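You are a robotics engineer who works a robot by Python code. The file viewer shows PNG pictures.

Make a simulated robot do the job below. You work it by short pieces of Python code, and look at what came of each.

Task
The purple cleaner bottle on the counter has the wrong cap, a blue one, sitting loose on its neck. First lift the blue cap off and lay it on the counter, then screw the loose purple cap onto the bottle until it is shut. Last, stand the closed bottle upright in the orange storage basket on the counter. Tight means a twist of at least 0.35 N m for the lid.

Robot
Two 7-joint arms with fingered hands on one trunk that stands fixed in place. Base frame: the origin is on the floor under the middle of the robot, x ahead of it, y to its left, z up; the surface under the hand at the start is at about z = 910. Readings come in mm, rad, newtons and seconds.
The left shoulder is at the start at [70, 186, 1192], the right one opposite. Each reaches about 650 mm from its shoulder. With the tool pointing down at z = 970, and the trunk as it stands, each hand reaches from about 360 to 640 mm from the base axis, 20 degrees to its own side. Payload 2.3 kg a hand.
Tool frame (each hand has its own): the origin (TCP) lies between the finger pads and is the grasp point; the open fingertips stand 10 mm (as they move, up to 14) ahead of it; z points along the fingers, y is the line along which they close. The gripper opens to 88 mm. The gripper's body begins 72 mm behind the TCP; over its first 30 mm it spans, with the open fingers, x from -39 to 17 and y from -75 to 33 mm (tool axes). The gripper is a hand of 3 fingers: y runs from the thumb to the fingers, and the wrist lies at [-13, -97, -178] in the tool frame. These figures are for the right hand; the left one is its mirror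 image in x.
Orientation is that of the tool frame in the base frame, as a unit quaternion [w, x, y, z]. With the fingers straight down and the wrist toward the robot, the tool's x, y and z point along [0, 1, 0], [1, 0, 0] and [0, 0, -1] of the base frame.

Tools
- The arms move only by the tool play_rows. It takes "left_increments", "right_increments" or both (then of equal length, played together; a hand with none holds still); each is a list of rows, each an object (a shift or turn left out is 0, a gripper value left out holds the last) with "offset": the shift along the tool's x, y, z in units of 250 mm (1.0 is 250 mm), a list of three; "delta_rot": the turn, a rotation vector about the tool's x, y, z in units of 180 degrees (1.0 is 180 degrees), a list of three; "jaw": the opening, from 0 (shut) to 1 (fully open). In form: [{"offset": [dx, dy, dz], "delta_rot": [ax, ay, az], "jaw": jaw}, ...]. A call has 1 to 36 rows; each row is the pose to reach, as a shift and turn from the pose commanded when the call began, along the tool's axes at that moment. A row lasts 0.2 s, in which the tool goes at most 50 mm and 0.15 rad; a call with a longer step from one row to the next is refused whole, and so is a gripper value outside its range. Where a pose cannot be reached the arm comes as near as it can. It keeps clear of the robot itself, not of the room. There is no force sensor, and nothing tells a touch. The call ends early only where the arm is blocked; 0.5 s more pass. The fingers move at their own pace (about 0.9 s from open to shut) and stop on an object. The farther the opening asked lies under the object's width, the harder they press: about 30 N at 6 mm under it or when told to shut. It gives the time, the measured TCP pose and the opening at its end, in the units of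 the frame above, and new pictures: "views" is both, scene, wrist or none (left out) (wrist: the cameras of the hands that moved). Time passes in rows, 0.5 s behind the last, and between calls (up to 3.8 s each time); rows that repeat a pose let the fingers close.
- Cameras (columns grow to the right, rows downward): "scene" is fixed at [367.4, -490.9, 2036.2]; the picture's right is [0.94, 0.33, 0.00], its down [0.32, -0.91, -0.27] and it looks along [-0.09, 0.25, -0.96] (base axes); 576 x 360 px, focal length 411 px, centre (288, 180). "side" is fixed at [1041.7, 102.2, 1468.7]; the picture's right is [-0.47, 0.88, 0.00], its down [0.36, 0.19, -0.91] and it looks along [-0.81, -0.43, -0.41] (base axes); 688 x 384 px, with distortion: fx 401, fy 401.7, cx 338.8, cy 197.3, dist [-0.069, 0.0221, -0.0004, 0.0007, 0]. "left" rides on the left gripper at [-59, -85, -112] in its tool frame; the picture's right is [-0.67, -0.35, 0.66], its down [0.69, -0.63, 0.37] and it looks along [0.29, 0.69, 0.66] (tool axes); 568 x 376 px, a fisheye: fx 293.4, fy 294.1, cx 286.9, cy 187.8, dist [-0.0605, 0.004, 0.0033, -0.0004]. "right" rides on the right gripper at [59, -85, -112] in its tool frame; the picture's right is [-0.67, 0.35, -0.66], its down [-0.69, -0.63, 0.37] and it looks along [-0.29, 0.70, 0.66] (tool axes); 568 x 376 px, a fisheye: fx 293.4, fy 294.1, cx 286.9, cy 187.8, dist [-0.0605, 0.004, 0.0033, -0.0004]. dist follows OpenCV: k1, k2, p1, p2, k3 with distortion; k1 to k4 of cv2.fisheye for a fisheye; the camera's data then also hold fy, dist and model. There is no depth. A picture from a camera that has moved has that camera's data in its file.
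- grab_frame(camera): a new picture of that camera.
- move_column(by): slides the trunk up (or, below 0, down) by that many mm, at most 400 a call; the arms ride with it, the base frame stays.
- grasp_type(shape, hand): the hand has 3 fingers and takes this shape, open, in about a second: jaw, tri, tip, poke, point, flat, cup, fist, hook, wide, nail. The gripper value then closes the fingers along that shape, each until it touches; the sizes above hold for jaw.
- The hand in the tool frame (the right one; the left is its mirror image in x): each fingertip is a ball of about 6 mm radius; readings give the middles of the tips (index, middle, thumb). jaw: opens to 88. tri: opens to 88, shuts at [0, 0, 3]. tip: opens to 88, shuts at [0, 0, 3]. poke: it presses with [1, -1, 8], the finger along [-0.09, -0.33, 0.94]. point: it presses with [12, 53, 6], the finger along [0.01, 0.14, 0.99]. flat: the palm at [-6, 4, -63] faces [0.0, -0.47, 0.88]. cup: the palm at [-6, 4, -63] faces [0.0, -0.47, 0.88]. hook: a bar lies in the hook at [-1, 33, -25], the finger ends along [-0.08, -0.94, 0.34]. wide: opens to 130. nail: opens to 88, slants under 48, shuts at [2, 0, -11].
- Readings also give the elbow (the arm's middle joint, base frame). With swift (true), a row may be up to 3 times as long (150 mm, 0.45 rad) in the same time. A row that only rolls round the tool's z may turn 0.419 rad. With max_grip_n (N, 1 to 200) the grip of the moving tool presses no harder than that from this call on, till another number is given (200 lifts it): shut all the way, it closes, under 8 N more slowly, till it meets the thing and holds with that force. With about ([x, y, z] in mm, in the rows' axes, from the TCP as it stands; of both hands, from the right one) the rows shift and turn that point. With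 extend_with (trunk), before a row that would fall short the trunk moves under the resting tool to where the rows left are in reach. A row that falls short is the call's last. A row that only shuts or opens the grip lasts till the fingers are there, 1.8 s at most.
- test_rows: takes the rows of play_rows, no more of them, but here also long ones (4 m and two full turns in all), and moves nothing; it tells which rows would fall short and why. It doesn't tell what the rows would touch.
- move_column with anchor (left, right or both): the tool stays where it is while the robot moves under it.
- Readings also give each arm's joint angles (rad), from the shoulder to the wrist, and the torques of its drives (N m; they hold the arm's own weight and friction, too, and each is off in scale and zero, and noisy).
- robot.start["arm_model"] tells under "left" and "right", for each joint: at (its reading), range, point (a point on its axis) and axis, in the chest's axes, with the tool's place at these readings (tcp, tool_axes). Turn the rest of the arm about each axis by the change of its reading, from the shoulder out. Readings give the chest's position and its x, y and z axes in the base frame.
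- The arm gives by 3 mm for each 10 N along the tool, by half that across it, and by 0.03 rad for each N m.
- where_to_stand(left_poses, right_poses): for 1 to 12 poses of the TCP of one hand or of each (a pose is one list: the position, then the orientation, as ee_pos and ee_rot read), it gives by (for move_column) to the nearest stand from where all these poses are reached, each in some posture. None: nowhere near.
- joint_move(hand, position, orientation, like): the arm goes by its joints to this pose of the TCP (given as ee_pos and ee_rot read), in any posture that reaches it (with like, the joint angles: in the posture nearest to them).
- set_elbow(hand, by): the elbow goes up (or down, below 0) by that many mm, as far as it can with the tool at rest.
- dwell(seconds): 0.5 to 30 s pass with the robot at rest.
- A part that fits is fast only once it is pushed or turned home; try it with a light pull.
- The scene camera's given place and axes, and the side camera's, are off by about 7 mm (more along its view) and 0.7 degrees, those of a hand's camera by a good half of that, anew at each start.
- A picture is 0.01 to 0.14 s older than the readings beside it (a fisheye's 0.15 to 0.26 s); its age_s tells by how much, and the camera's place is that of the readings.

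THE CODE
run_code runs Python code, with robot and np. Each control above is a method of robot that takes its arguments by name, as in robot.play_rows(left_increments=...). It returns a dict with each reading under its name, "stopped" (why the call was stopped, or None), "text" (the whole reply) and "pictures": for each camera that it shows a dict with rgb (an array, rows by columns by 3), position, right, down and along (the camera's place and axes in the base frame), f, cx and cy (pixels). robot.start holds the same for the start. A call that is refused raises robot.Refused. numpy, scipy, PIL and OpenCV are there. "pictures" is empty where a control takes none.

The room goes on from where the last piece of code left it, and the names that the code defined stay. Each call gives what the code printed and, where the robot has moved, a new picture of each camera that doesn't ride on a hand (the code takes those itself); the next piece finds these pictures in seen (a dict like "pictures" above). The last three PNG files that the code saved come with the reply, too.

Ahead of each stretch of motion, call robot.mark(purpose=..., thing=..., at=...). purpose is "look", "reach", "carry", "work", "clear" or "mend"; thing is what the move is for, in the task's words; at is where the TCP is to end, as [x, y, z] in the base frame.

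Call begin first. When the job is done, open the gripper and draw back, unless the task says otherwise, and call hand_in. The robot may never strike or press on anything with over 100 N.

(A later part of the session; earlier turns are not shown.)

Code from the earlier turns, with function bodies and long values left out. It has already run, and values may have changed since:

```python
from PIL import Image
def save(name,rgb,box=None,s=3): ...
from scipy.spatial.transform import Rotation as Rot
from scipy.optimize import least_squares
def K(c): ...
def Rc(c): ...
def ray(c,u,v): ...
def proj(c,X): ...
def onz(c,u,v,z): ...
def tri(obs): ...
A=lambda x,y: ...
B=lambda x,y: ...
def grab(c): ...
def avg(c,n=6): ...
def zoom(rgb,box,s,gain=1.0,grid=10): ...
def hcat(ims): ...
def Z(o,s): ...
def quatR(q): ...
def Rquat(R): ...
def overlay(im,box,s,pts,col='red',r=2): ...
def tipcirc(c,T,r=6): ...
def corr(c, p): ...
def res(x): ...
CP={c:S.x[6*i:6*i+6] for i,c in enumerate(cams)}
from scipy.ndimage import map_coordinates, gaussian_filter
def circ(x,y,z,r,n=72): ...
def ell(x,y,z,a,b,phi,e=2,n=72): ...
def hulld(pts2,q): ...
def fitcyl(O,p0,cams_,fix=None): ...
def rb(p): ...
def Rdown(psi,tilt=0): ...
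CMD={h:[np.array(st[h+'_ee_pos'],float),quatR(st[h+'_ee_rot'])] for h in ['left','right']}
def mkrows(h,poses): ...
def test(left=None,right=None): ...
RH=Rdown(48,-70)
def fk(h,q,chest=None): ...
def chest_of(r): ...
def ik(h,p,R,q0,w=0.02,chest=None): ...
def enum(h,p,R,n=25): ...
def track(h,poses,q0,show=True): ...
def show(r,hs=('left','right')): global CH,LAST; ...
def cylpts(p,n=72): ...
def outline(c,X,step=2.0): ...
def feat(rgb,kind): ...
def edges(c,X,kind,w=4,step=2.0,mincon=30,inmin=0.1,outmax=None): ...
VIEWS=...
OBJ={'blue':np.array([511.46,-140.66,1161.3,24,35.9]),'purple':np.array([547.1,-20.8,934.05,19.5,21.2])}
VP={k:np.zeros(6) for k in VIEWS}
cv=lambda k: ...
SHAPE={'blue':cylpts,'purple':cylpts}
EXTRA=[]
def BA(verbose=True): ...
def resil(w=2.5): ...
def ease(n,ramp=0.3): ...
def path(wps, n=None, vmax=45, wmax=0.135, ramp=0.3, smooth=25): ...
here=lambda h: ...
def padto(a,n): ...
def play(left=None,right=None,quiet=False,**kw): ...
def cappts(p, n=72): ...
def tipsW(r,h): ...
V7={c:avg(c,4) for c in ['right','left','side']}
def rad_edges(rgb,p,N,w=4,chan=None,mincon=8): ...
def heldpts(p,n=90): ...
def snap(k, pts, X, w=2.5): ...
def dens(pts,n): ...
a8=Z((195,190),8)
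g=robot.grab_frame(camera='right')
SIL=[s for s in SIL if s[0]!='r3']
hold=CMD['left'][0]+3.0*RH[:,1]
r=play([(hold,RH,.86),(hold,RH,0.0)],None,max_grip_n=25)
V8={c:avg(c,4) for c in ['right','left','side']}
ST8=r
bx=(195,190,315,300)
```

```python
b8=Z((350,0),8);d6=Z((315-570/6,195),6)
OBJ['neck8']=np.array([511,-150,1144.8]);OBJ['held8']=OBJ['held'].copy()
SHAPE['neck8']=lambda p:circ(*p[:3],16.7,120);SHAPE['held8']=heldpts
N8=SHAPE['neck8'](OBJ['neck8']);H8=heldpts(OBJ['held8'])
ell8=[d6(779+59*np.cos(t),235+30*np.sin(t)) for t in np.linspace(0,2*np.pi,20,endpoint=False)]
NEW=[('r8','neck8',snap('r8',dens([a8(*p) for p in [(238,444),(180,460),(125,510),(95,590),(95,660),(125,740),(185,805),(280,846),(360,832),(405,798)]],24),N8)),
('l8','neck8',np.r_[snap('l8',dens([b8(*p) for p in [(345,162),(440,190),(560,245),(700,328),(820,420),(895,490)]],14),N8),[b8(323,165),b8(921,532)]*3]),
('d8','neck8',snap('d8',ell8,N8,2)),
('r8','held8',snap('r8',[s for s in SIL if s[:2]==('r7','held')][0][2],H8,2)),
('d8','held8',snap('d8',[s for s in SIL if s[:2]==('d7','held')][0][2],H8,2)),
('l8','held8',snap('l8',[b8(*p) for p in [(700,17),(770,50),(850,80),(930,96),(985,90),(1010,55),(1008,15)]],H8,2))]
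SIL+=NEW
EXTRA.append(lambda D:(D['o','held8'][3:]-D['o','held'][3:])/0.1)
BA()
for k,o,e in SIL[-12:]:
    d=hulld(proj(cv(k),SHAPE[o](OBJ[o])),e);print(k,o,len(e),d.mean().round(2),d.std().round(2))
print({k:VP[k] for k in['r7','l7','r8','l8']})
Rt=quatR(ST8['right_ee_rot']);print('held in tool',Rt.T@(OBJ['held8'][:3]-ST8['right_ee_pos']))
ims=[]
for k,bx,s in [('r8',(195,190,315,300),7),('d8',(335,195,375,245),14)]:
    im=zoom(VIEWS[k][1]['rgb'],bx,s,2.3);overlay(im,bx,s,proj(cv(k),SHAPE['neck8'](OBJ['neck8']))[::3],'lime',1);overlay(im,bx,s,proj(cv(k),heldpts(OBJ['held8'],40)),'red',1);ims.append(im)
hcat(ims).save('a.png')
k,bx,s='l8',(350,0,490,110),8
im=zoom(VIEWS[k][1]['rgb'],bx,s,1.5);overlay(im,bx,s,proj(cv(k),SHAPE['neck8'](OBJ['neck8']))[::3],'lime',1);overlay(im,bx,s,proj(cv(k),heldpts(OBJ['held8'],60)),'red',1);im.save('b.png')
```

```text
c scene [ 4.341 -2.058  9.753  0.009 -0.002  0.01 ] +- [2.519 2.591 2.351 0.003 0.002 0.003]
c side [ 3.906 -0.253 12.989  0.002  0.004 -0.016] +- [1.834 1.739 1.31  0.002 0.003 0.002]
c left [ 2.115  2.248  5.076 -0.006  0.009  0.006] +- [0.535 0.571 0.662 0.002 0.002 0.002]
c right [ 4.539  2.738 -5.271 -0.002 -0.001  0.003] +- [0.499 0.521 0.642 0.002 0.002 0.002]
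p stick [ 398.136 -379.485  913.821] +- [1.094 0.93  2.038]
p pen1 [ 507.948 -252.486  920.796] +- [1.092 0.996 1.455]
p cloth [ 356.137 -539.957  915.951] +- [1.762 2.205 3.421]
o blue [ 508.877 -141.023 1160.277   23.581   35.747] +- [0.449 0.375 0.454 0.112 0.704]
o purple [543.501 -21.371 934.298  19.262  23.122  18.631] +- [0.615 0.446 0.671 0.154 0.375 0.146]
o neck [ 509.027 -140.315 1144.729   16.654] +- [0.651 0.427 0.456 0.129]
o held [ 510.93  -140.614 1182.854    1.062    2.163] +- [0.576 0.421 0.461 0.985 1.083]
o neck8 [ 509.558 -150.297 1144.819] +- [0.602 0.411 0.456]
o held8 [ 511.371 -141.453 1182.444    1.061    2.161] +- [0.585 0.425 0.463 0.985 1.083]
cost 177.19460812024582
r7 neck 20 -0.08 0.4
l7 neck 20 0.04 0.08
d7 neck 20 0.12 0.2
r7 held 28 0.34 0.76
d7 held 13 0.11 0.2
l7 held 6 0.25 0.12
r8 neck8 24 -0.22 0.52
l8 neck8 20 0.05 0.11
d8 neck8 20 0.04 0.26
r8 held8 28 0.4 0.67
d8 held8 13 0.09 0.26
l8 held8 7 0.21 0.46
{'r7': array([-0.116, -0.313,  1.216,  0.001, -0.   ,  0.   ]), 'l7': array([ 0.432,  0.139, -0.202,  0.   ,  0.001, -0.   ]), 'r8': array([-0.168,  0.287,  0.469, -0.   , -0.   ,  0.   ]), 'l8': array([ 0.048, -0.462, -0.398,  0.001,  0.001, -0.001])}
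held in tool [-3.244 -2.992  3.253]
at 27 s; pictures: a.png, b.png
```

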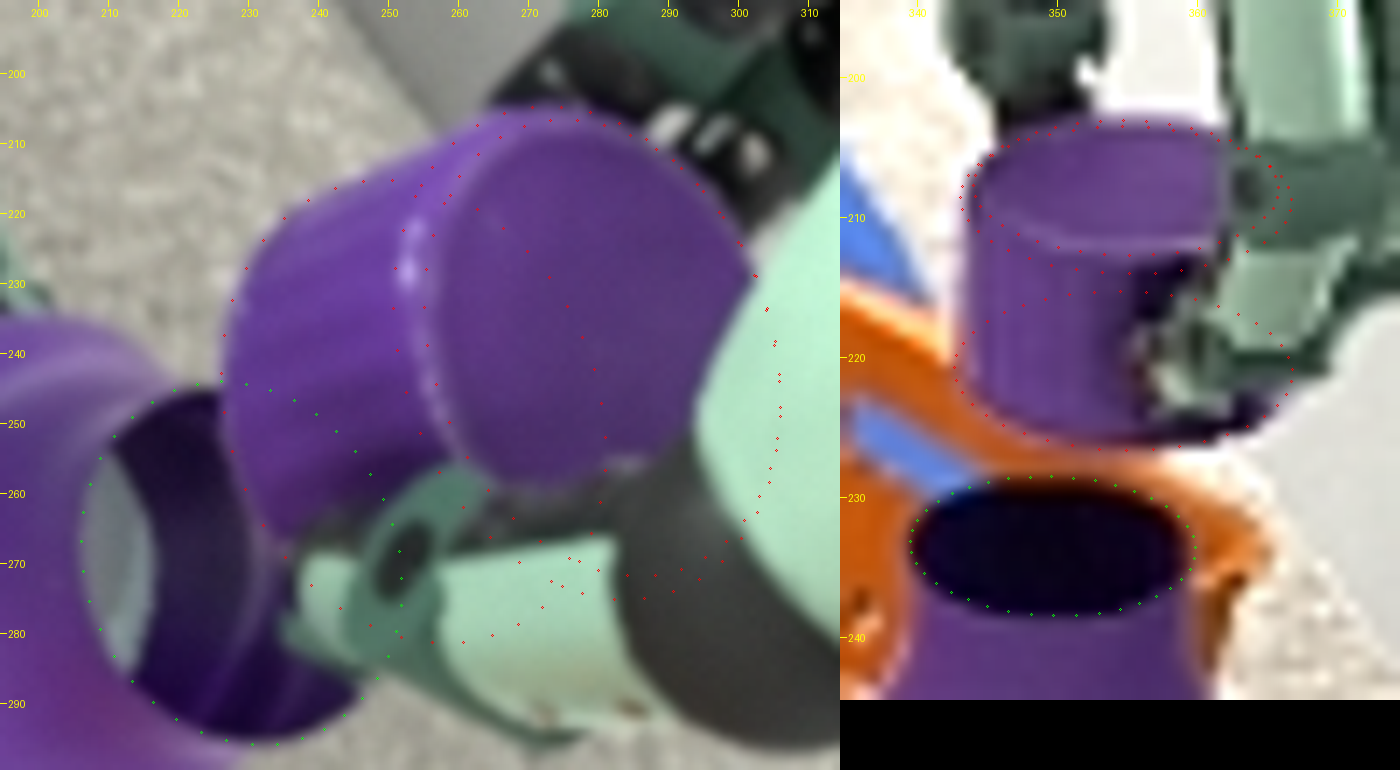

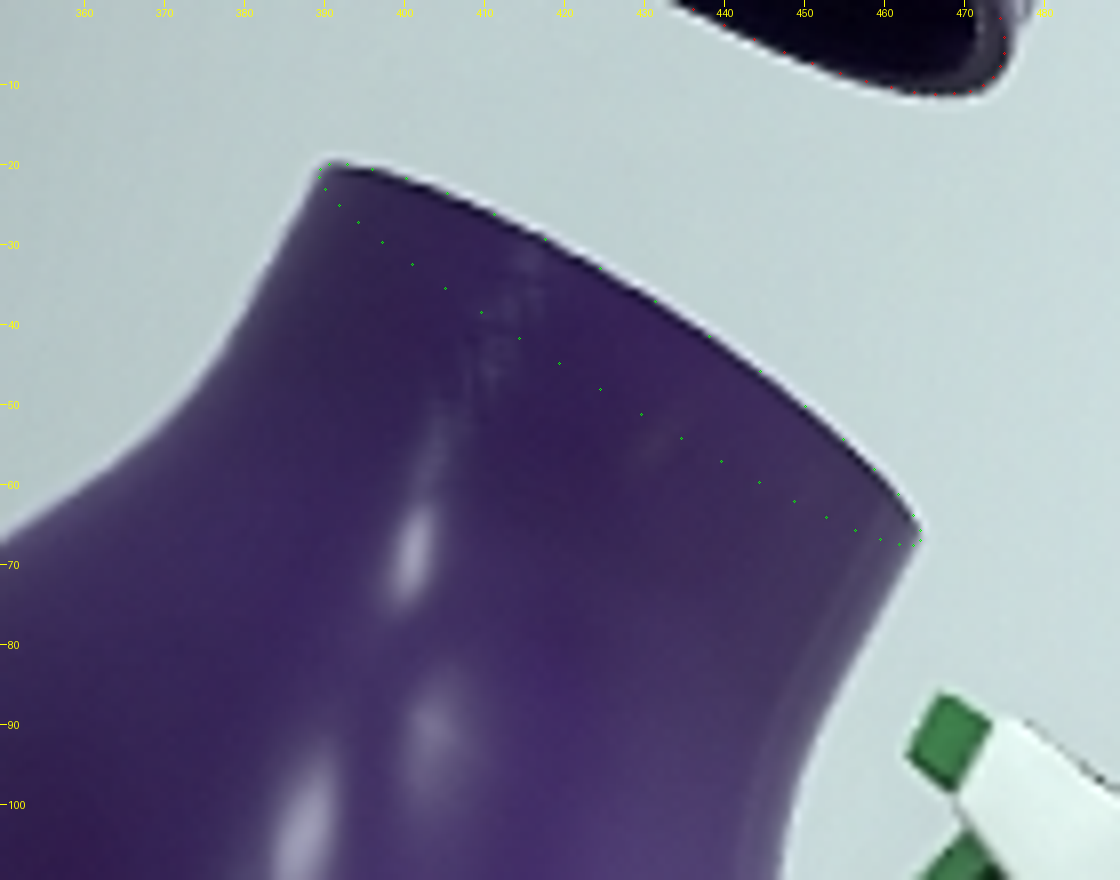

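```python
p0=CMD['right'][0].copy();R58=Rdown(58);p1=p0+[-1.5,-9.1,-23]
robot.mark(purpose='carry',thing='purple cap',at=p1.tolist())
r=play(None,[(p0+[-.6,-3.5,-5],R58,0),(p0+[-1.3,-8,-15],R58,0),(p1+[0,0,1.2],R58,0),(p1,R58,0)])
V9={c:avg(c,4) for c in ['right','left','side']}; ST9=r
for c,k in [('right','r9'),('left','l9'),('side','d9')]:VIEWS[k]=(c,V9[c])
H9=OBJ['held8']+[-1.5,-9.1,-23,0,0]
ims=[]
for k,bx,s in [('r9',(195,190,315,300),7),('d9',(330,205,375,255),14)]:
    im=zoom(VIEWS[k][1]['rgb'],bx,s,2.3);overlay(im,bx,s,proj(cv(k),SHAPE['neck8'](OBJ['neck8']))[::3],'lime',1);overlay(im,bx,s,proj(cv(k),heldpts(H9,40)),'red',1);ims.append(im)
hcat(ims).save('a.png')
k,bx,s='l9',(360,0,510,110),8
im=zoom(VIEWS[k][1]['rgb'],bx,s,1.5);overlay(im,bx,s,proj(cv(k),SHAPE['neck8'](OBJ['neck8']))[::3],'lime',1);overlay(im,bx,s,proj(cv(k),heldpts(H9,60)),'red',1);im.save('b.png')
```

```text
["right joints allow a turn about the tool's z of: [2.269, -0.175]"]
t 28.0 stopped None chest [4.9, -0.7, 1193.7]
right [ 507.9 -143.5 1168.6] dp [-2.1  2.1  5.6] drot [-0.001 -0.004 -0.001] w 29.1 q [2.039, 0.478, 1.332, 0.794, -0.855, -1.339, -0.695] tq [-0.74, -0.43, -3.14, 0.36, -0.76, -0.77, -0.12] elb [262.4, -269.4, 1284.1] tips [[4.6, 18.3, 3.4], [-9.0, 20.7, 2.9], [0.1, -23.3, 2.1]]
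at 28 s; pictures: scene, side, a.png, b.png
```

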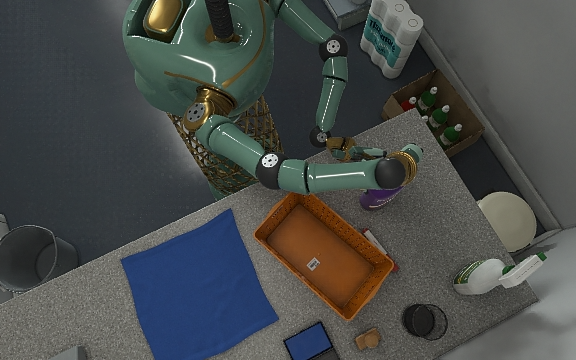

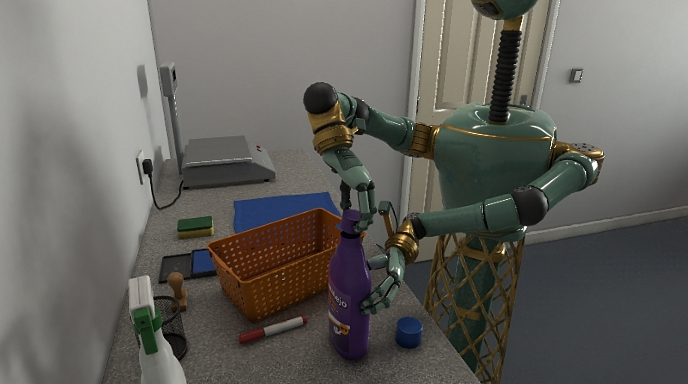

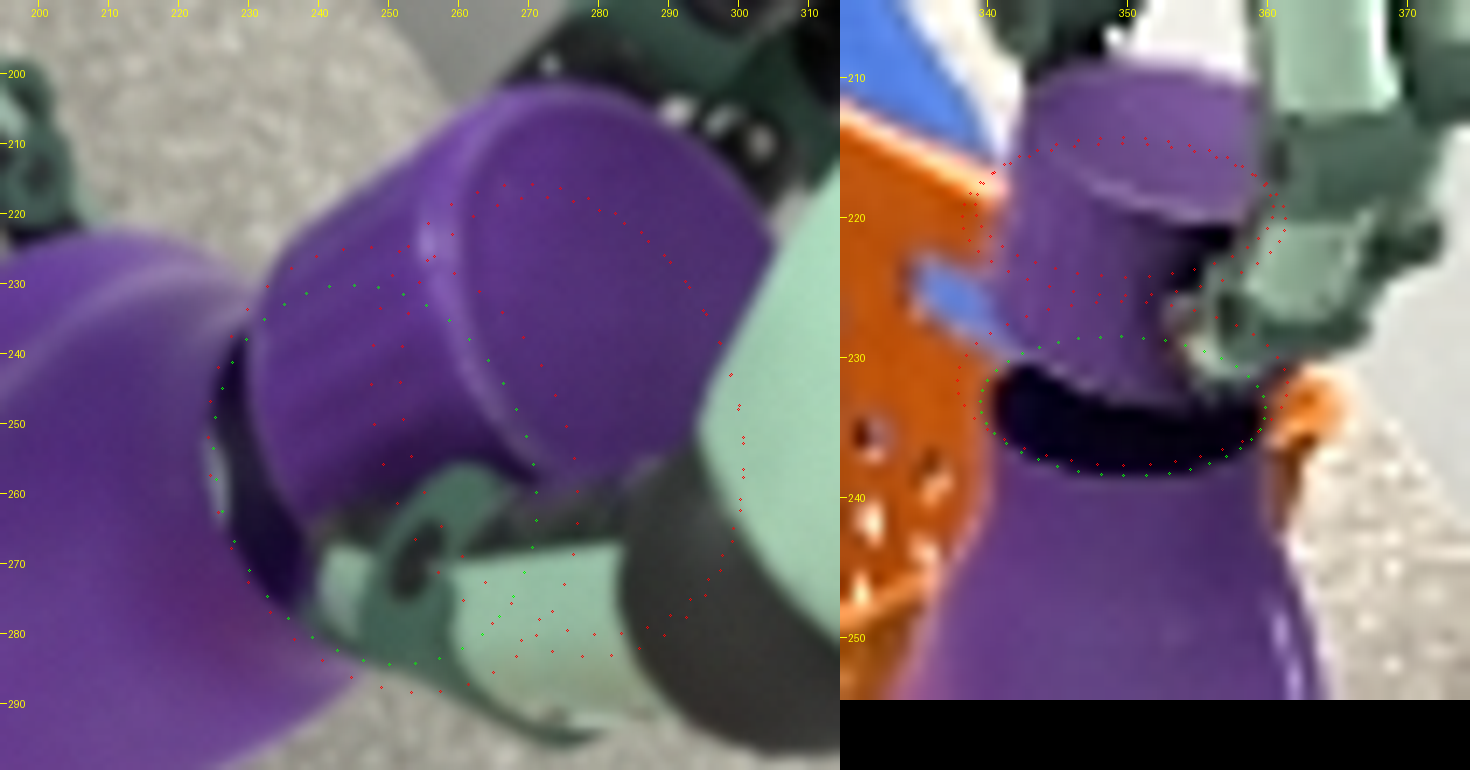

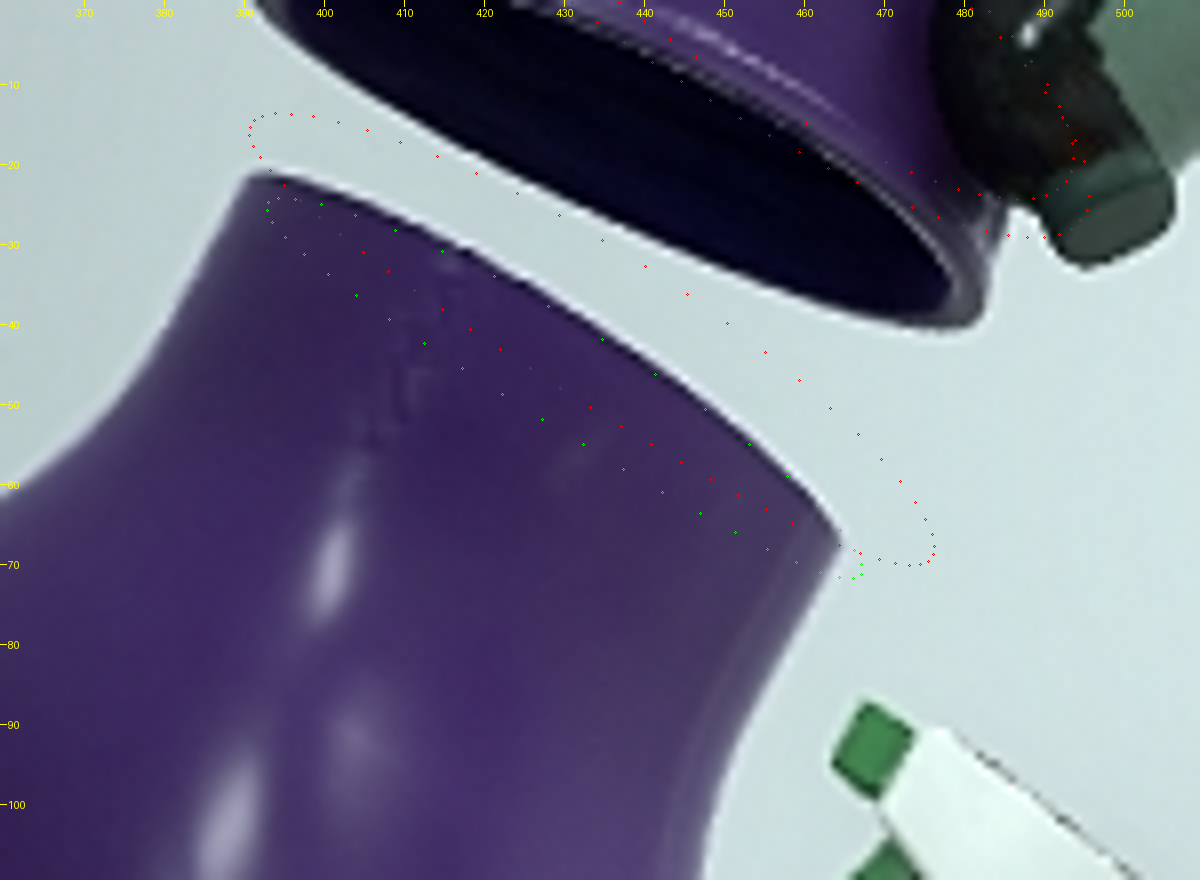

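```python
def fitlocal(obsl,params,sigv=(.6,.6,.6,.0015,.0015,.0015),prior=None):
    # obsl: (view, func(params)->3D points, edge points); params dict name->array
    hv=sorted({k for k,_,_ in obsl if VIEWS[k][0] in('left','right')})
    keys=list(params);idx=np.r_[0,np.cumsum([len(params[k]) for k in keys])]
    x0=np.r_[np.concatenate([params[k] for k in keys]),np.zeros(6*len(hv))]
    def un(x):return {k:x[idx[i]:idx[i+1]] for i,k in enumerate(keys)},{k:x[idx[-1]+6*i:idx[-1]+6*i+6] for i,k in enumerate(hv)}
    def r(x):
        D,V=un(x);o=[V[k]/sigv for k in hv]
        for k,f,e in obsl:
            c=corr(VIEWS[k][1],CP[VIEWS[k][0]]+V.get(k,0));o.append(hulld(proj(c,f(D)),e)/(0.25*np.sqrt(max(len(e),4)/4)))
        if prior:o.append(prior(D))
        return np.concatenate(o)
    S=least_squares(r,x0,loss='soft_l1',f_scale=1.5,x_scale=np.r_[np.ones(idx[-1]),np.tile([1,1,1,.002,.002,.002],len(hv))]);D,V=un(S.x)
    SD,_=un(np.sqrt(np.diag(np.linalg.pinv(S.jac.T@S.jac))))
    for k in hv:VP[k]=V[k]
    for k in D:print(k,D[k],'+-',SD[k])
    print([(k,len(e),round(float(hulld(proj(cv(k),f(D)),e).mean()),2),round(float(hulld(proj(cv(k),f(D)),e).std()),2)) for k,f,e in obsl],V)
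    return D
def capR(p):return Rot.from_rotvec([p[3]/100,p[4]/100,0]).as_matrix()
def capring(p,z,r,n=120):return circ(0,0,z,r,n)@capR(p).T+p[:3]
CH_=11.6
a7=Z((195,190),7);b8=Z((360,0),8);d14=Z((330-840/14,205),14)
G=np.array([508,-147,1166,-12,12.]);GX=heldpts(G);NX=SHAPE['neck8'](OBJ['neck8'])
fN=lambda D:circ(*D['n'][:3],16.7,120);fC=lambda D:heldpts(D['c'])
O9=[('l9',fN,np.r_[snap('l9',dens([b8(*p) for p in [(275,172),(370,200),(490,260),(620,340),(740,430),(815,500)]],14),NX),[b8(248,175),b8(842,542)]*3]),
('l9',fC,np.array([b8(*p) for p in [(260,5),(330,70),(430,135),(550,197),(680,255),(800,298),(900,323),(955,329),(982,315),(992,265),(1006,215)]])),
('l9',lambda D:capring(D['c'],-CH_,D['ri'][0]),np.array([b8(*p) for p in [(520,5),(620,45),(740,105),(850,175),(925,240),(953,290)]])),
('r9',fN,snap('r9',dens([a7(*p) for p in [(243,325),(215,380),(207,450),(220,520),(260,585),(295,615)]],10),NX)),
('r9',fC,snap('r9',np.r_[dens([a7(*p) for p in [(300,520),(262,440),(248,360),(262,280),(300,225)]],12),dens([a7(*p) for p in [(340,197),(400,152),(450,118)]],6),dens([a7(*p) for p in [(500,92),(570,81),(650,108),(720,165),(770,230)]],10)],GX)),
('d9',fN,snap('d9',[d14(1125+140*np.cos(t),405+68*np.sin(t)) for t in np.linspace(-.1,np.pi+.3,12)],NX,2)),
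('d9',fC,snap('d9',[d14(*p) for p in [(1022,120),(1012,180),(1000,290),(1010,345),(1060,378),(1120,398),(1170,403),(1060,70),(1130,58),(1190,62),(1240,78)]],GX,2))]
D9=fitlocal(O9,{'c':G,'n':OBJ['neck8'].copy(),'ri':np.array([17.3])})
c=D9['c'];B_=capring(c,-CH_,18.3,12);print('tilt deg',np.degrees(np.hypot(*c[3:])/100),'axis',capR(c)[:,2],'bottom centre',B_.mean(0))
for b in B_:print((b-D9['n']).round(1),round(np.hypot(*(b-D9['n'])[:2]),1))
Rt=quatR(ST9['right_ee_rot']);print('in tool',Rt.T@(c[:3]-ST9['right_ee_pos']),Rt.T@capR(c)[:,2])
for t in tipsW(ST9,'right'):print('tip in cap',capR(c).T@(t-c[:3]))
ims=[]
for k,bx,s in [('r9',(195,190,315,300),7),('d9',(330,205,375,255),14)]:
    im=zoom(VIEWS[k][1]['rgb'],bx,s,2.3);overlay(im,bx,s,proj(cv(k),fN(D9))[::3],'lime',1);overlay(im,bx,s,proj(cv(k),heldpts(c,40)),'red',1);ims.append(im)
hcat(ims).save('a.png')
k,bx,s='l9',(360,0,510,110),8
im=zoom(VIEWS[k][1]['rgb'],bx,s,2.5);overlay(im,bx,s,proj(cv(k),fN(D9))[::3],'lime',1);overlay(im,bx,s,proj(cv(k),heldpts(c,60)),'red',1);im.save('b.png')
```

```text
c [ 508.523 -146.243 1168.887  -12.921   -1.357] +- [0.46  0.295 0.308 0.576 0.462]
n [ 509.792 -149.199 1145.047] +- [0.478 0.309 0.304]
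ri [17.666] +- [0.191]
[('l9', 20, 0.04, 0.17), ('l9', 11, -0.04, 0.26), ('l9', 6, -0.01, 0.17), ('r9', 10, -0.04, 0.62), ('r9', 28, 0.19, 0.46), ('d9', 12, -0.02, 0.11), ('d9', 11, 0.26, 0.35)] {'l9': array([ 0.345,  0.309,  0.227, -0.   ,  0.   ,  0.   ]), 'r9': array([-0.086,  0.319,  2.873, -0.   , -0.   , -0.   ])}
tilt deg 7.444181094965083 axis [-0.014  0.129  0.992] bottom centre [ 508.68  -147.737 1157.385]
[17.2  1.5 12.6] 17.2
[14.7 10.5 11.4] 18.1
[ 8.1 17.2 10.4] 19.0
[-1.1 19.6 10. ] 19.6
[-10.2  17.2  10.2] 20.0
[-17.   10.5  10.9] 20.0
[-19.4   1.4  12.1] 19.5
[-17.   -7.6  13.3] 18.6
[-10.3 -14.3  14.3] 17.6
[ -1.1 -16.7  14.7] 16.7
[  8.  -14.2  14.5] 16.4
[14.7 -7.6 13.7] 16.6
in tool [-1.984 -1.994 -0.282] [ 0.076  0.103 -0.992]
tip in cap [ 5.17  20.998 -1.058]
tip in cap [17.97  15.799 -1.349]
tip in cap [-13.11  -16.515  -4.401]
at 28 s; pictures: a.png, b.png
```

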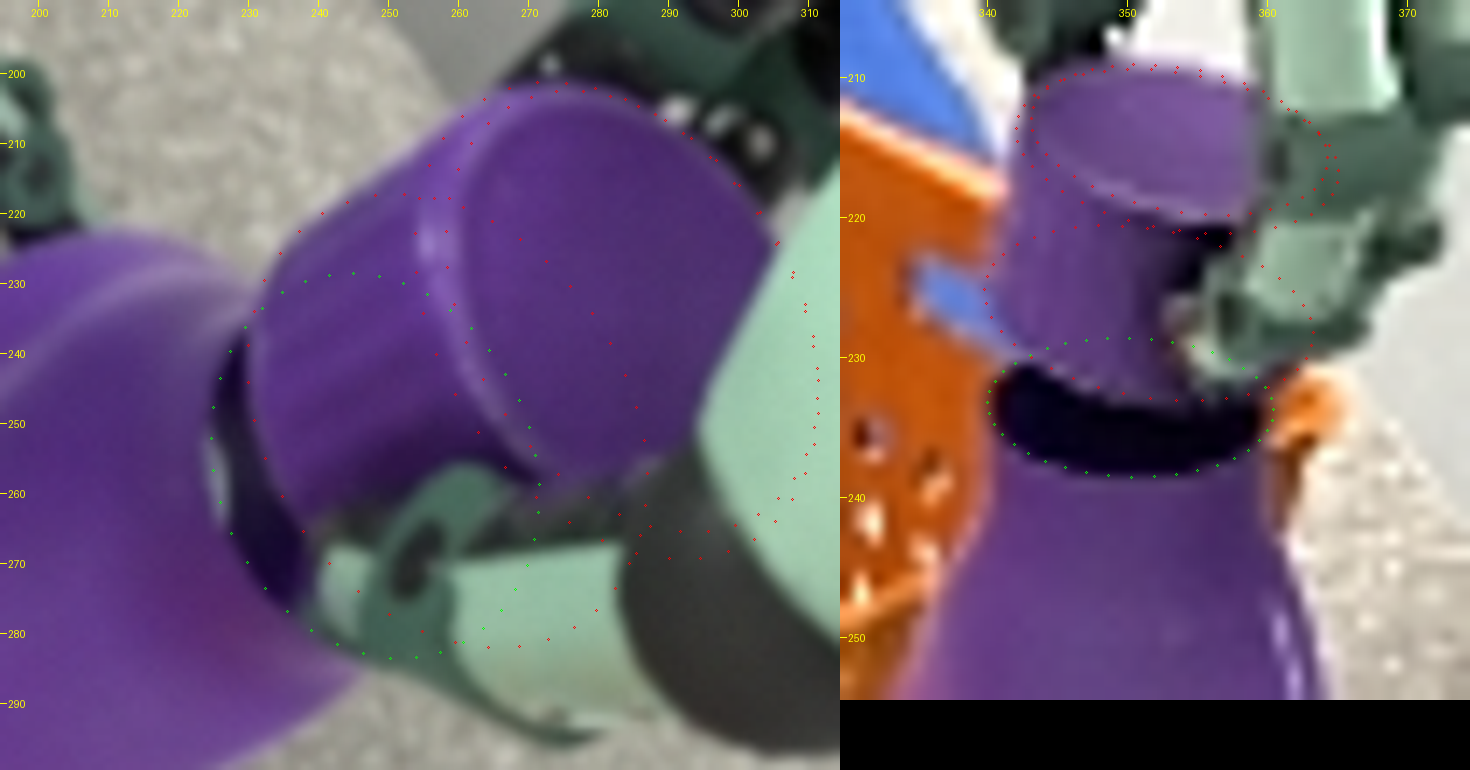

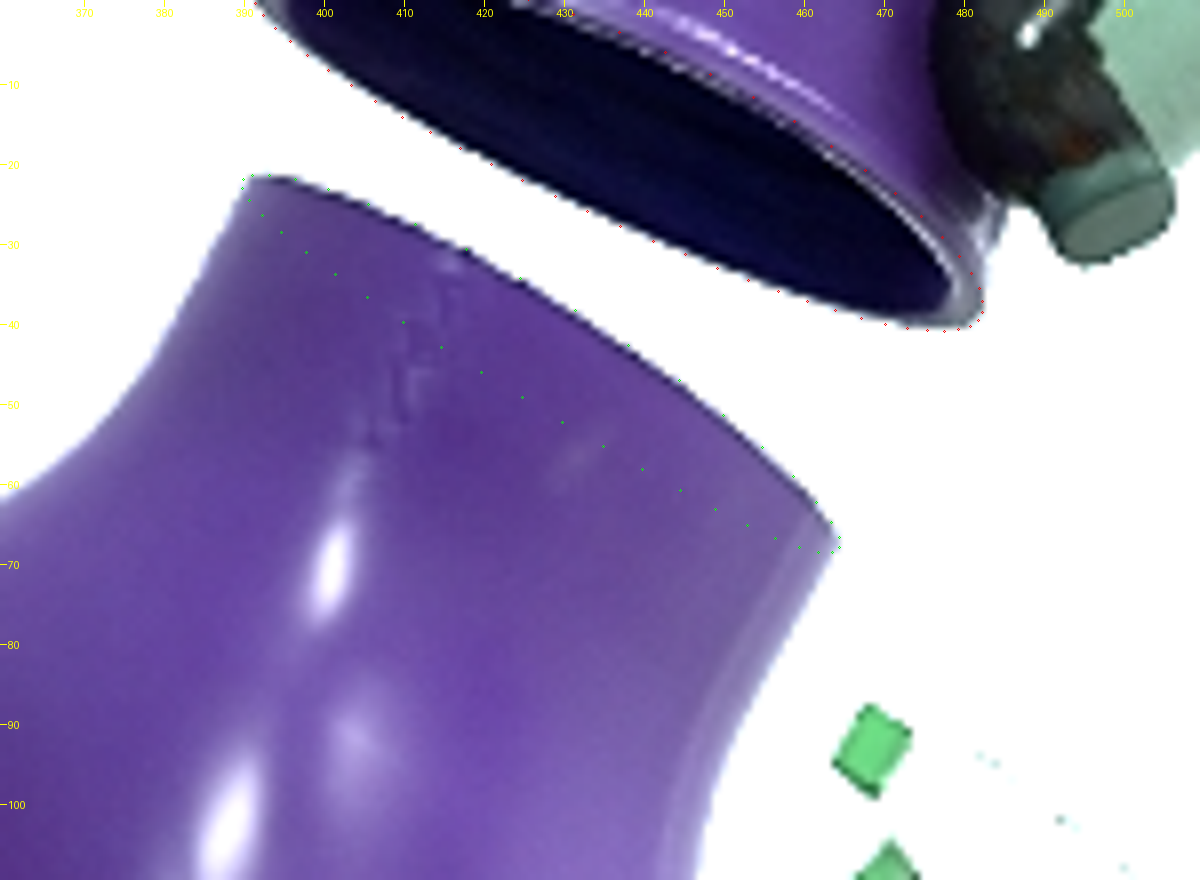

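```python
def align(a,b):
    a=np.array(a,float)/np.linalg.norm(a);b=np.array(b,float)/np.linalg.norm(b);v=np.cross(a,b);s=np.linalg.norm(v)
    return Rot.from_rotvec(v/max(s,1e-9)*np.arctan2(s,a@b)).as_matrix()
c=D9['c'];pc_t=np.array([-2.4,-2.4,-0.3]);AX=np.array([0,-0.008,1.])
Rn=align(capR(c)[:,2],AX)@R58
capc=np.array([509.6,-150.3,1172.3]);OFF=np.array([-1.5,-0.6,0.5])
pn=capc-Rn@pc_t-OFF;print(pn,CMD['right'][0])
Rm=(Rot.from_matrix(R58)*Rot.from_rotvec(.55*Rot.from_matrix(R58.T@Rn).as_rotvec())).as_matrix()
pc=CMD['right'][0].copy()
robot.mark(purpose='mend',thing='purple cap',at=pn.tolist())
rows=[(pc+[0,0,7],R58,0),((pc+[0,0,9.5]+pn)/2,Rm,0),(pn,Rn,0),(pn,Rn,0)]
t=robot.test_rows(right_increments=mkrows('right',rows));print(t['text']);assert t['text'].startswith('every')
r=play(None,rows)
def shoot(n):
    V={c:avg(c,4) for c in ['right','left','side']}
    for c,k in [('right','r'),('left','l'),('side','d')]:VIEWS[k+str(n)]=(c,V[c])
def look(n,cap,neck,lbx=(360,0,510,110)):
    ims=[]
    for k,bx,s in [('r%d'%n,(195,190,315,300),7),('d%d'%n,(330,205,375,255),14)]:
        im=zoom(VIEWS[k][1]['rgb'],bx,s,2.3);overlay(im,bx,s,proj(cv(k),circ(*neck[:3],16.7,40)),'lime',1);overlay(im,bx,s,proj(cv(k),heldpts(cap,40)),'red',1);ims.append(im)
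    hcat(ims).save('a.png')
    k,bx,s='l%d'%n,lbx,8
    im=zoom(VIEWS[k][1]['rgb'],bx,s,1.7);overlay(im,bx,s,proj(cv(k),circ(*neck[:3],16.7,40)),'lime',1);overlay(im,bx,s,proj(cv(k),heldpts(cap,60)),'red',1);im.save('b.png')
shoot(10);ST10=r;look(10,np.r_[capc,.8,0],OBJ['neck8'])
```

```text
[ 510.335 -146.384 1171.966] [ 510.  -145.6 1163. ]
every row is in reach
right fingertips at the last pose, as now bent (base frame): [[516.0, -127.0, 1171.0], [529.0, -134.0, 1170.0], [498.0, -166.0, 1167.0]]
["right joints allow a turn about the tool's z of: [2.094, 0.0]"]
t 29.1 stopped None chest [7.3, -1.3, 1191.9]
right [ 510.6 -146.1 1173.9] dp [0.3 0.3 1.9] drot [-0.005 -0.002 -0.002] w 28.7 q [1.995, 0.506, 1.381, 0.724, -0.768, -1.358, -0.744] tq [4.34, -0.9, 1.29, -0.32, -0.15, -0.04, 0.01] elb [265.0, -275.4, 1273.9] tips [[4.6, 18.3, 3.4], [-9.0, 20.7, 2.9], [0.3, -25.1, 2.2]]
at 29 s; pictures: scene, side, a.png, b.png
```

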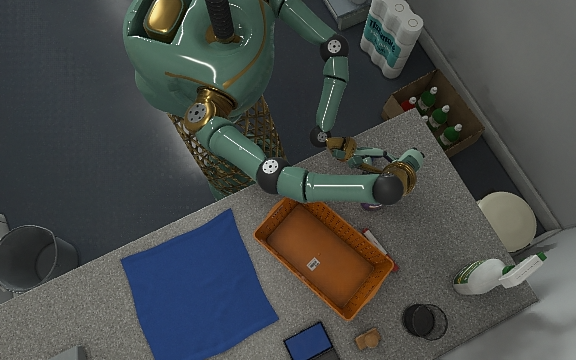

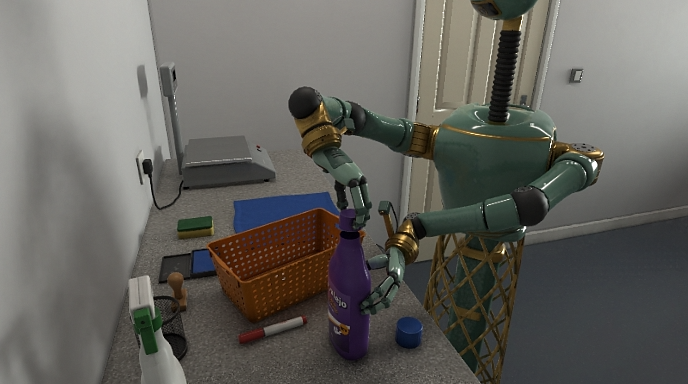

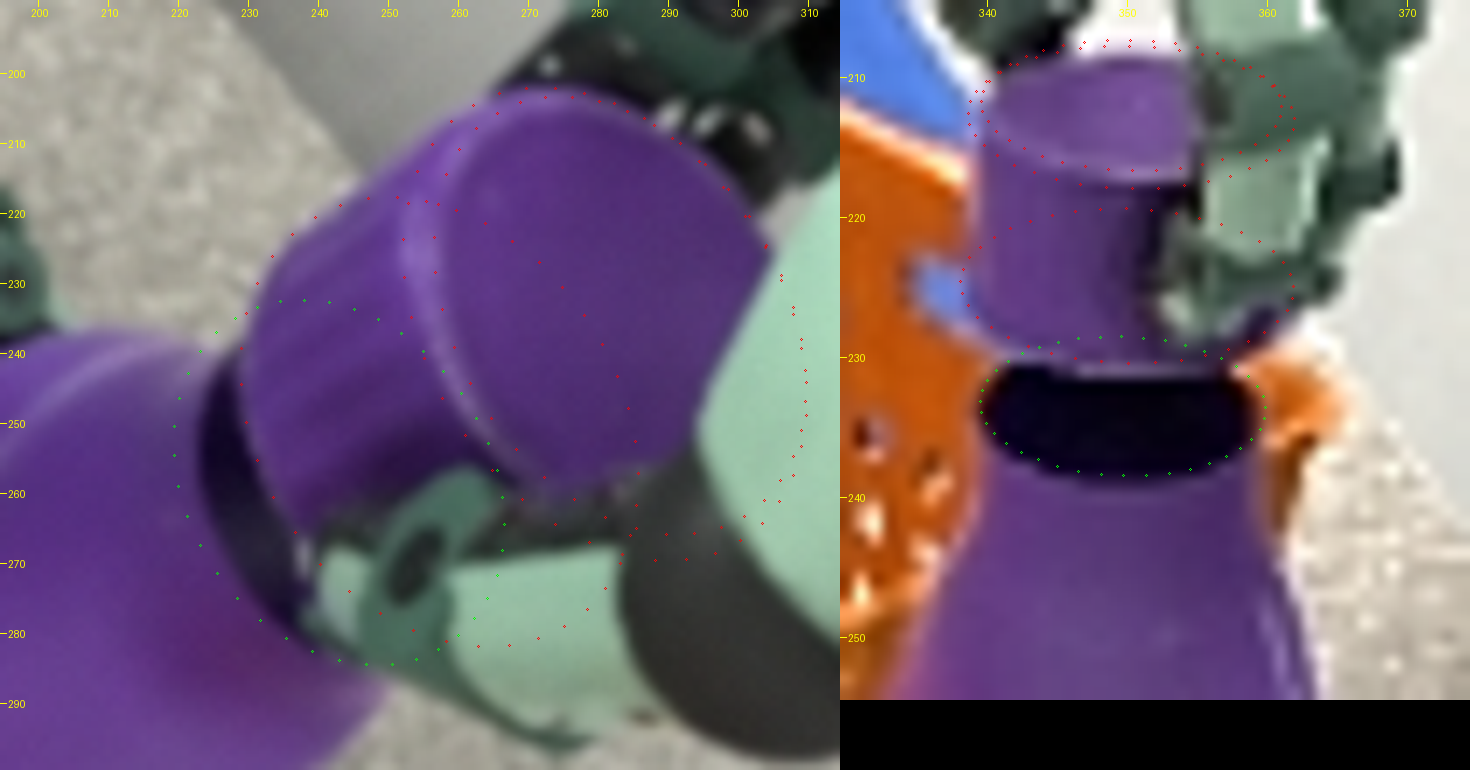

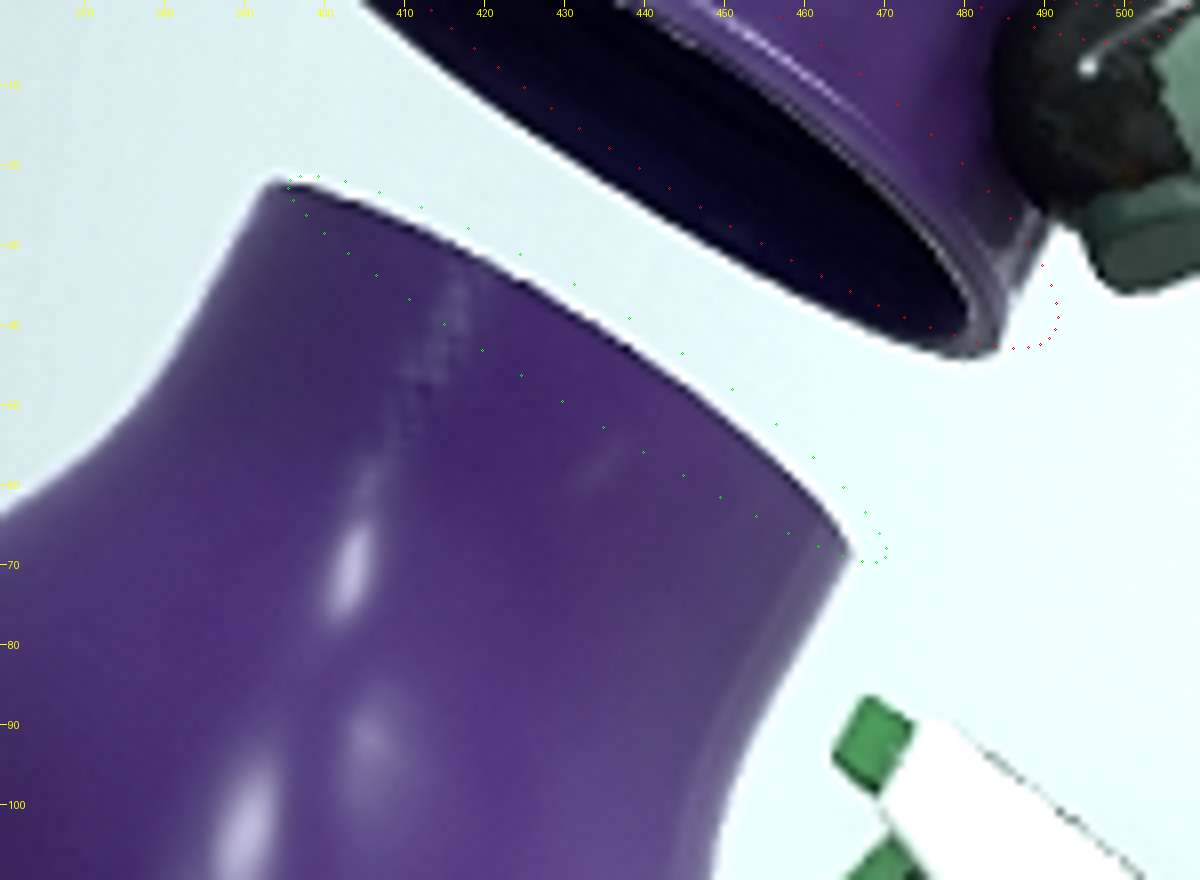

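```python
def dark_edges(k,X,w,keep=None,step=4):
    c=cv(k);p,N=outline(c,X,step);g=np.asarray(c['rgb'],float)[...,1];t=np.arange(-w,w+.01,.25);out=[]
    for pi,ni in zip(p,N):
        xy=pi+np.outer(t,ni)
        if xy.min()<0:continue
        f=map_coordinates(g,[xy[:,1],xy[:,0]],order=1)
        if f[-5:].min()<105 or f[:5].max()>70:continue
        m=(f[-5:].mean()+f[:5].mean())/2;kk=np.where((f[:-1]<m)&(f[1:]>=m))[0]
        if len(kk)!=1:continue
        kk=kk[0];q=pi+(t[kk]+.25*(m-f[kk])/(f[kk+1]-f[kk]))*ni
        if keep is None or keep(q):out.append(q)
    return np.array(out).reshape(-1,2)
b8=Z((360,0),8)
G=np.array([510,-149,1171,0,0.]);GX=heldpts(G);NG=np.array([510.5,-150,1144.8]);NX=circ(*NG,16.7,120)
O10=[('l10',fN,np.r_[snap('l10',dens([b8(*p) for p in [(300,180),(390,212),(510,275),(640,355),(750,440),(825,510)]],14),NX),[b8(266,184),b8(851,552)]*3]),
('l10',fC,np.r_[snap('l10',dens([b8(*p) for p in [(385,22),(480,95),(600,175),(730,258),(850,320),(930,353)]],12),GX),[b8(965,361),b8(997,350),b8(1015,295),b8(1045,228)]]),
('l10',lambda D:capring(D['c'],-CH_,D['ri'][0]),np.array([b8(*p) for p in [(625,8),(700,55),(800,128),(890,205),(950,272),(970,315)]])),
('r10',fN,snap('r10',dens([a7(*p) for p in [(232,355),(206,400),(198,460),(213,525),(250,590),(290,625)]],10),NX)),
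('r10',fC,snap('r10',np.r_[dens([a7(*p) for p in [(296,530),(255,450),(240,370),(253,295),(290,240)]],12),dens([a7(*p) for p in [(330,208),(390,163),(440,125)]],6),dens([a7(*p) for p in [(490,97),(560,86),(640,108),(715,165),(768,232)]],10)],GX)),
('d10',fN,snap('d10',[d14(1118+138*np.cos(t),418+68*np.sin(t)) for t in np.linspace(-.1,np.pi+.3,12)],NX,2)),
('d10',fC,snap('d10',[d14(*p) for p in [(975,130),(973,180),(971,290),(985,335),(1040,362),(1100,375),(1170,375),(1230,362),(1280,335),(1020,72),(1110,54),(1160,54)]],GX,2))]
D10=fitlocal(O10,{'c':G,'n':NG,'ri':np.array([17.3])},sigv=(1,1,1.5,.0015,.0015,.0015))
def rep(D,ST):
    c=D['c'];B_=capring(c,-CH_,18.3,12);print('tilt deg',np.degrees(np.hypot(*c[3:])/100),'axis',capR(c)[:,2],'bottom centre - neck',B_.mean(0)-D['n'])
    Rt=quatR(ST['right_ee_rot']);print('in tool',Rt.T@(c[:3]-ST['right_ee_pos']),Rt.T@capR(c)[:,2])
    print('tips in cap',[(capR(c).T@(t-c[:3])).round(1).tolist() for t in tipsW(ST,'right')])
rep(D10,ST10);look(10,D10['c'],D10['n'])
```

```text
c [ 510.526 -149.097 1170.854    1.515   -3.334] +- [0.707 0.404 0.46  0.615 0.461]
n [ 511.893 -149.789 1145.   ] +- [0.718 0.421 0.45 ]
ri [17.807] +- [0.266]
[('l10', 20, 0.02, 0.14), ('l10', 16, -0.04, 0.16), ('l10', 6, -0.0, 0.22), ('r10', 10, -0.01, 0.15), ('r10', 28, 0.09, 0.49), ('d10', 12, -0.08, 0.13), ('d10', 12, 0.33, 0.53)] {'l10': array([ 1.052, -0.276, -0.45 , -0.   ,  0.   ,  0.   ]), 'r10': array([-0.634, -0.017,  3.834, -0.   , -0.   ,  0.   ])}
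tilt deg 2.098149777902548 axis [-0.033 -0.015  0.999] bottom centre - neck [-0.98   0.868 14.262]
in tool [-1.759 -2.879  2.624] [ 0.1    0.075 -0.992]
tips in cap [[5.9, 21.3, 1.5], [18.7, 16.1, 0.8], [-13.6, -17.7, -1.0]]
at 29 s; pictures: a.png, b.png
```

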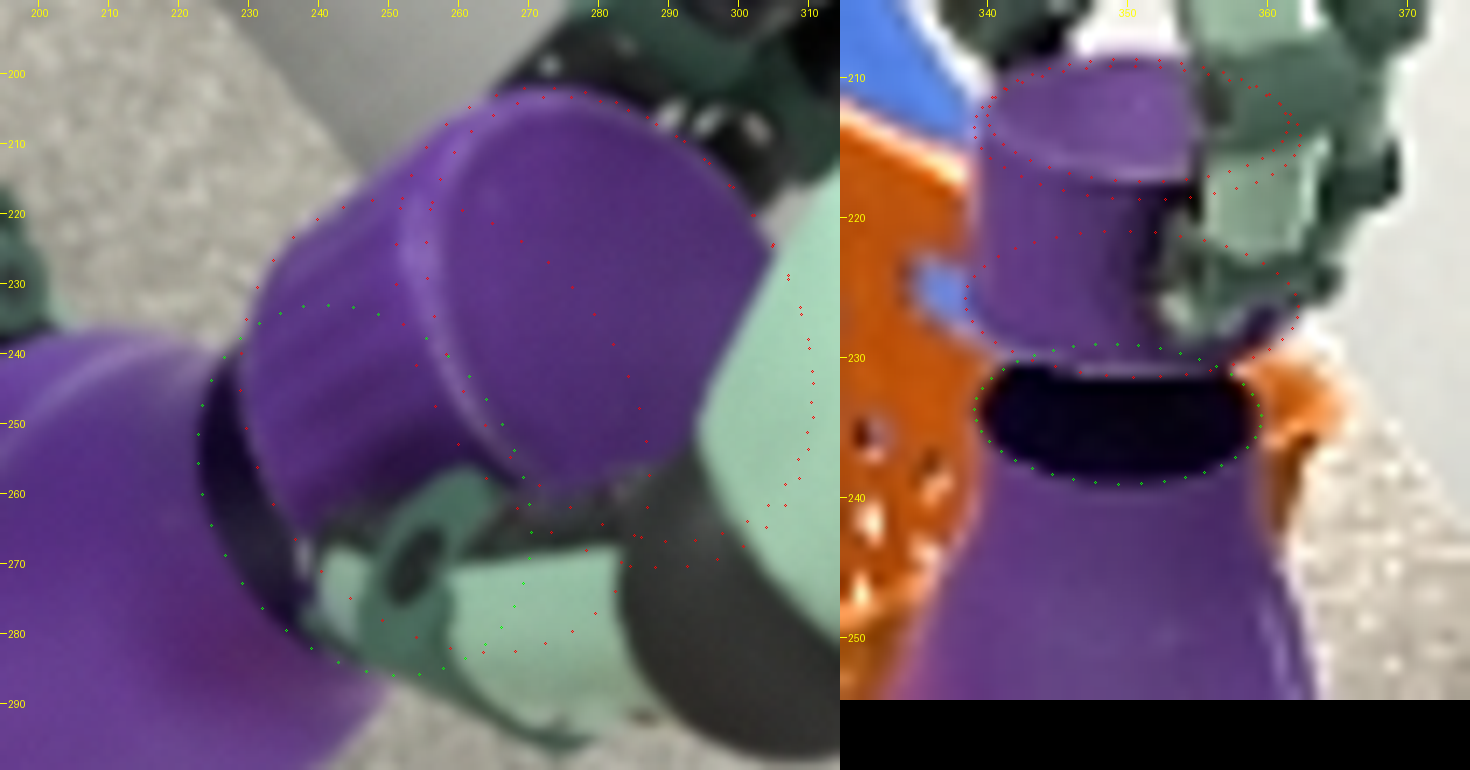

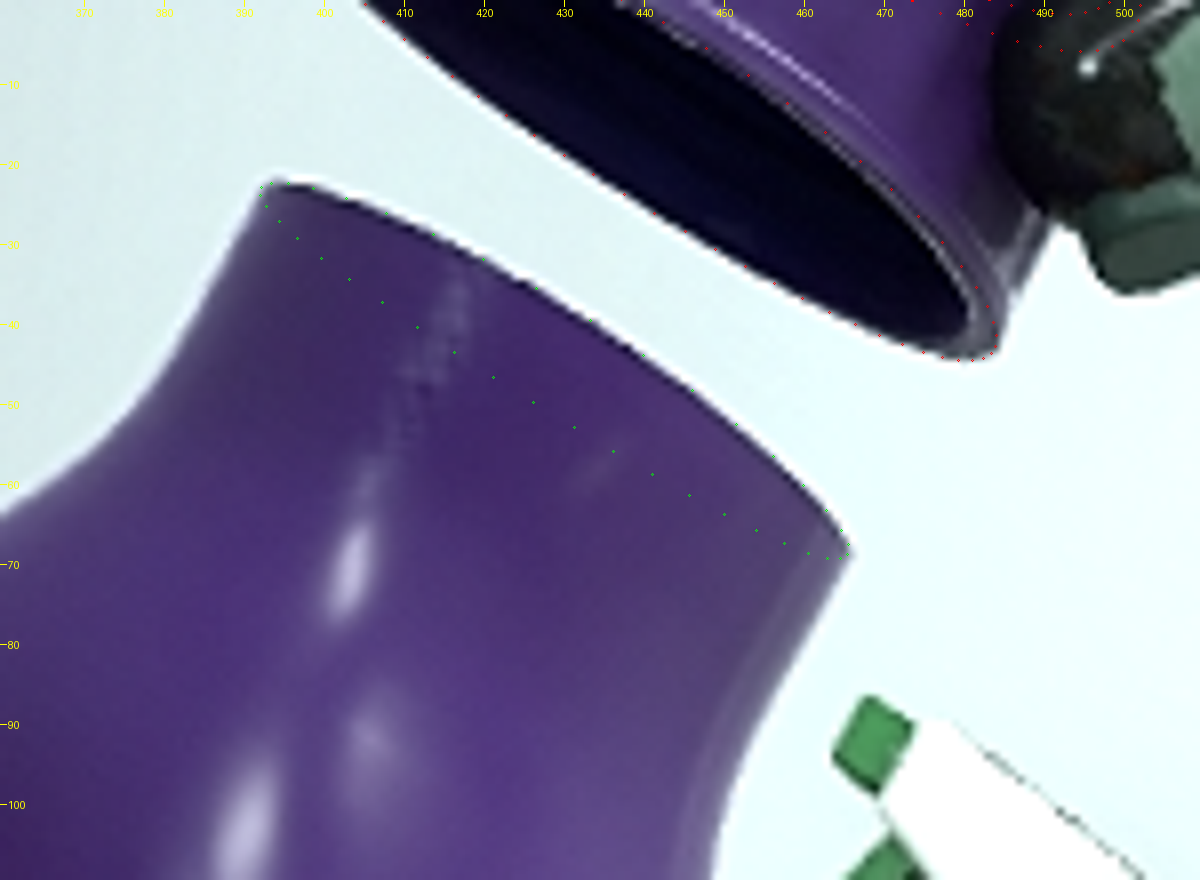

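```python
Rn2=align(capR(D10['c'])[:,2],[-0.006,-0.008,1])@Rn
capb=CMD['right'][0]+Rn@np.array([-2.2,-2.6,0.8])+[0,0,-11.6]   # cap's lower rim centre as commanded
pn2=capb+[0.6,-0.9,2.6]+ (Rn2@Rn.T)@(CMD['right'][0]-capb)
robot.mark(purpose='mend',thing='purple cap',at=pn2.tolist())
r=play(None,[(pn2,Rn2,0),(pn2,Rn2,0)]);show(r,('left',));ST11=r;shoot(11)
def autofit(n,c0,n0,ST,useneck=True,it=2):
    D={'c':np.array(c0,float),'n':np.array(n0,float)};l,r_,d='l%d'%n,'r%d'%n,'d%d'%n
    for i in range(it):
        CX=heldpts(D['c']);NX=circ(*D['n'],16.7,120);w=9 if i==0 else 4
        pcl=proj(cv(l),D['c'][:3]+[0,0,-CH_])[0];pnl=proj(cv(l),D['n'])[0];up=proj(cv(l),D['n']+[0,0,1])[0]-pnl;up/=np.linalg.norm(up)
        O=[(l,fC,dark_edges(l,CX,w,lambda q:(q-pcl)@up<10))]
        if useneck:O.append((l,fN,dark_edges(l,NX,w,lambda q:(q-pnl)@up>-3,3)))
        O.append((r_,fC,snap(r_,O10[4][2],CX,3)))
        O=[o for o in O if len(o[2])]
        D=fitlocal(O,D,sigv=(1,1,1.5,.0015,.0015,.0015))
    return D
look(11,D10['c']+[0.6,-.9,1,0,2],D10['n'])
```

```text
["right joints allow a turn about the tool's z of: [2.094, 0.0]"]
t 30.5 stopped None chest [8.0, -1.9, 1192.2]
right [ 512.4 -147.3 1174.8] dp [ 1.1 -0.1  0.2] drot [ 0.001  0.003 -0.002] w 28.7 q [1.988, 0.45, 1.381, 0.613, -0.756, -1.422, -0.764] tq [6.35, -0.45, 2.94, -0.2, 0.36, 0.12, 0.08] elb [269.1, -262.4, 1274.6] tips [[5.3, 17.9, 2.2], [-9.4, 19.2, 2.9], [1.1, -24.9, 2.3]]
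t 30.5 stopped None chest [8.0, -1.9, 1192.2]
left [ 509.4 -139.5 1033.5] dp [-3.8 -2.5 -1.5] drot [ 0.002  0.001 -0.   ] w 83.0 q [1.466, -0.281, 1.182, 1.237, 0.244, 1.388, 0.124] tq [6.0, -0.31, 2.69, -0.4, -0.74, 0.13, 0.04] elb [281.7, 99.5, 1161.8] tips [[-4.9, 45.3, 2.8], [9.2, 45.2, 4.1], [0.4, -57.8, -1.5]]
at 30 s; pictures: scene, side, a.png, b.png
```

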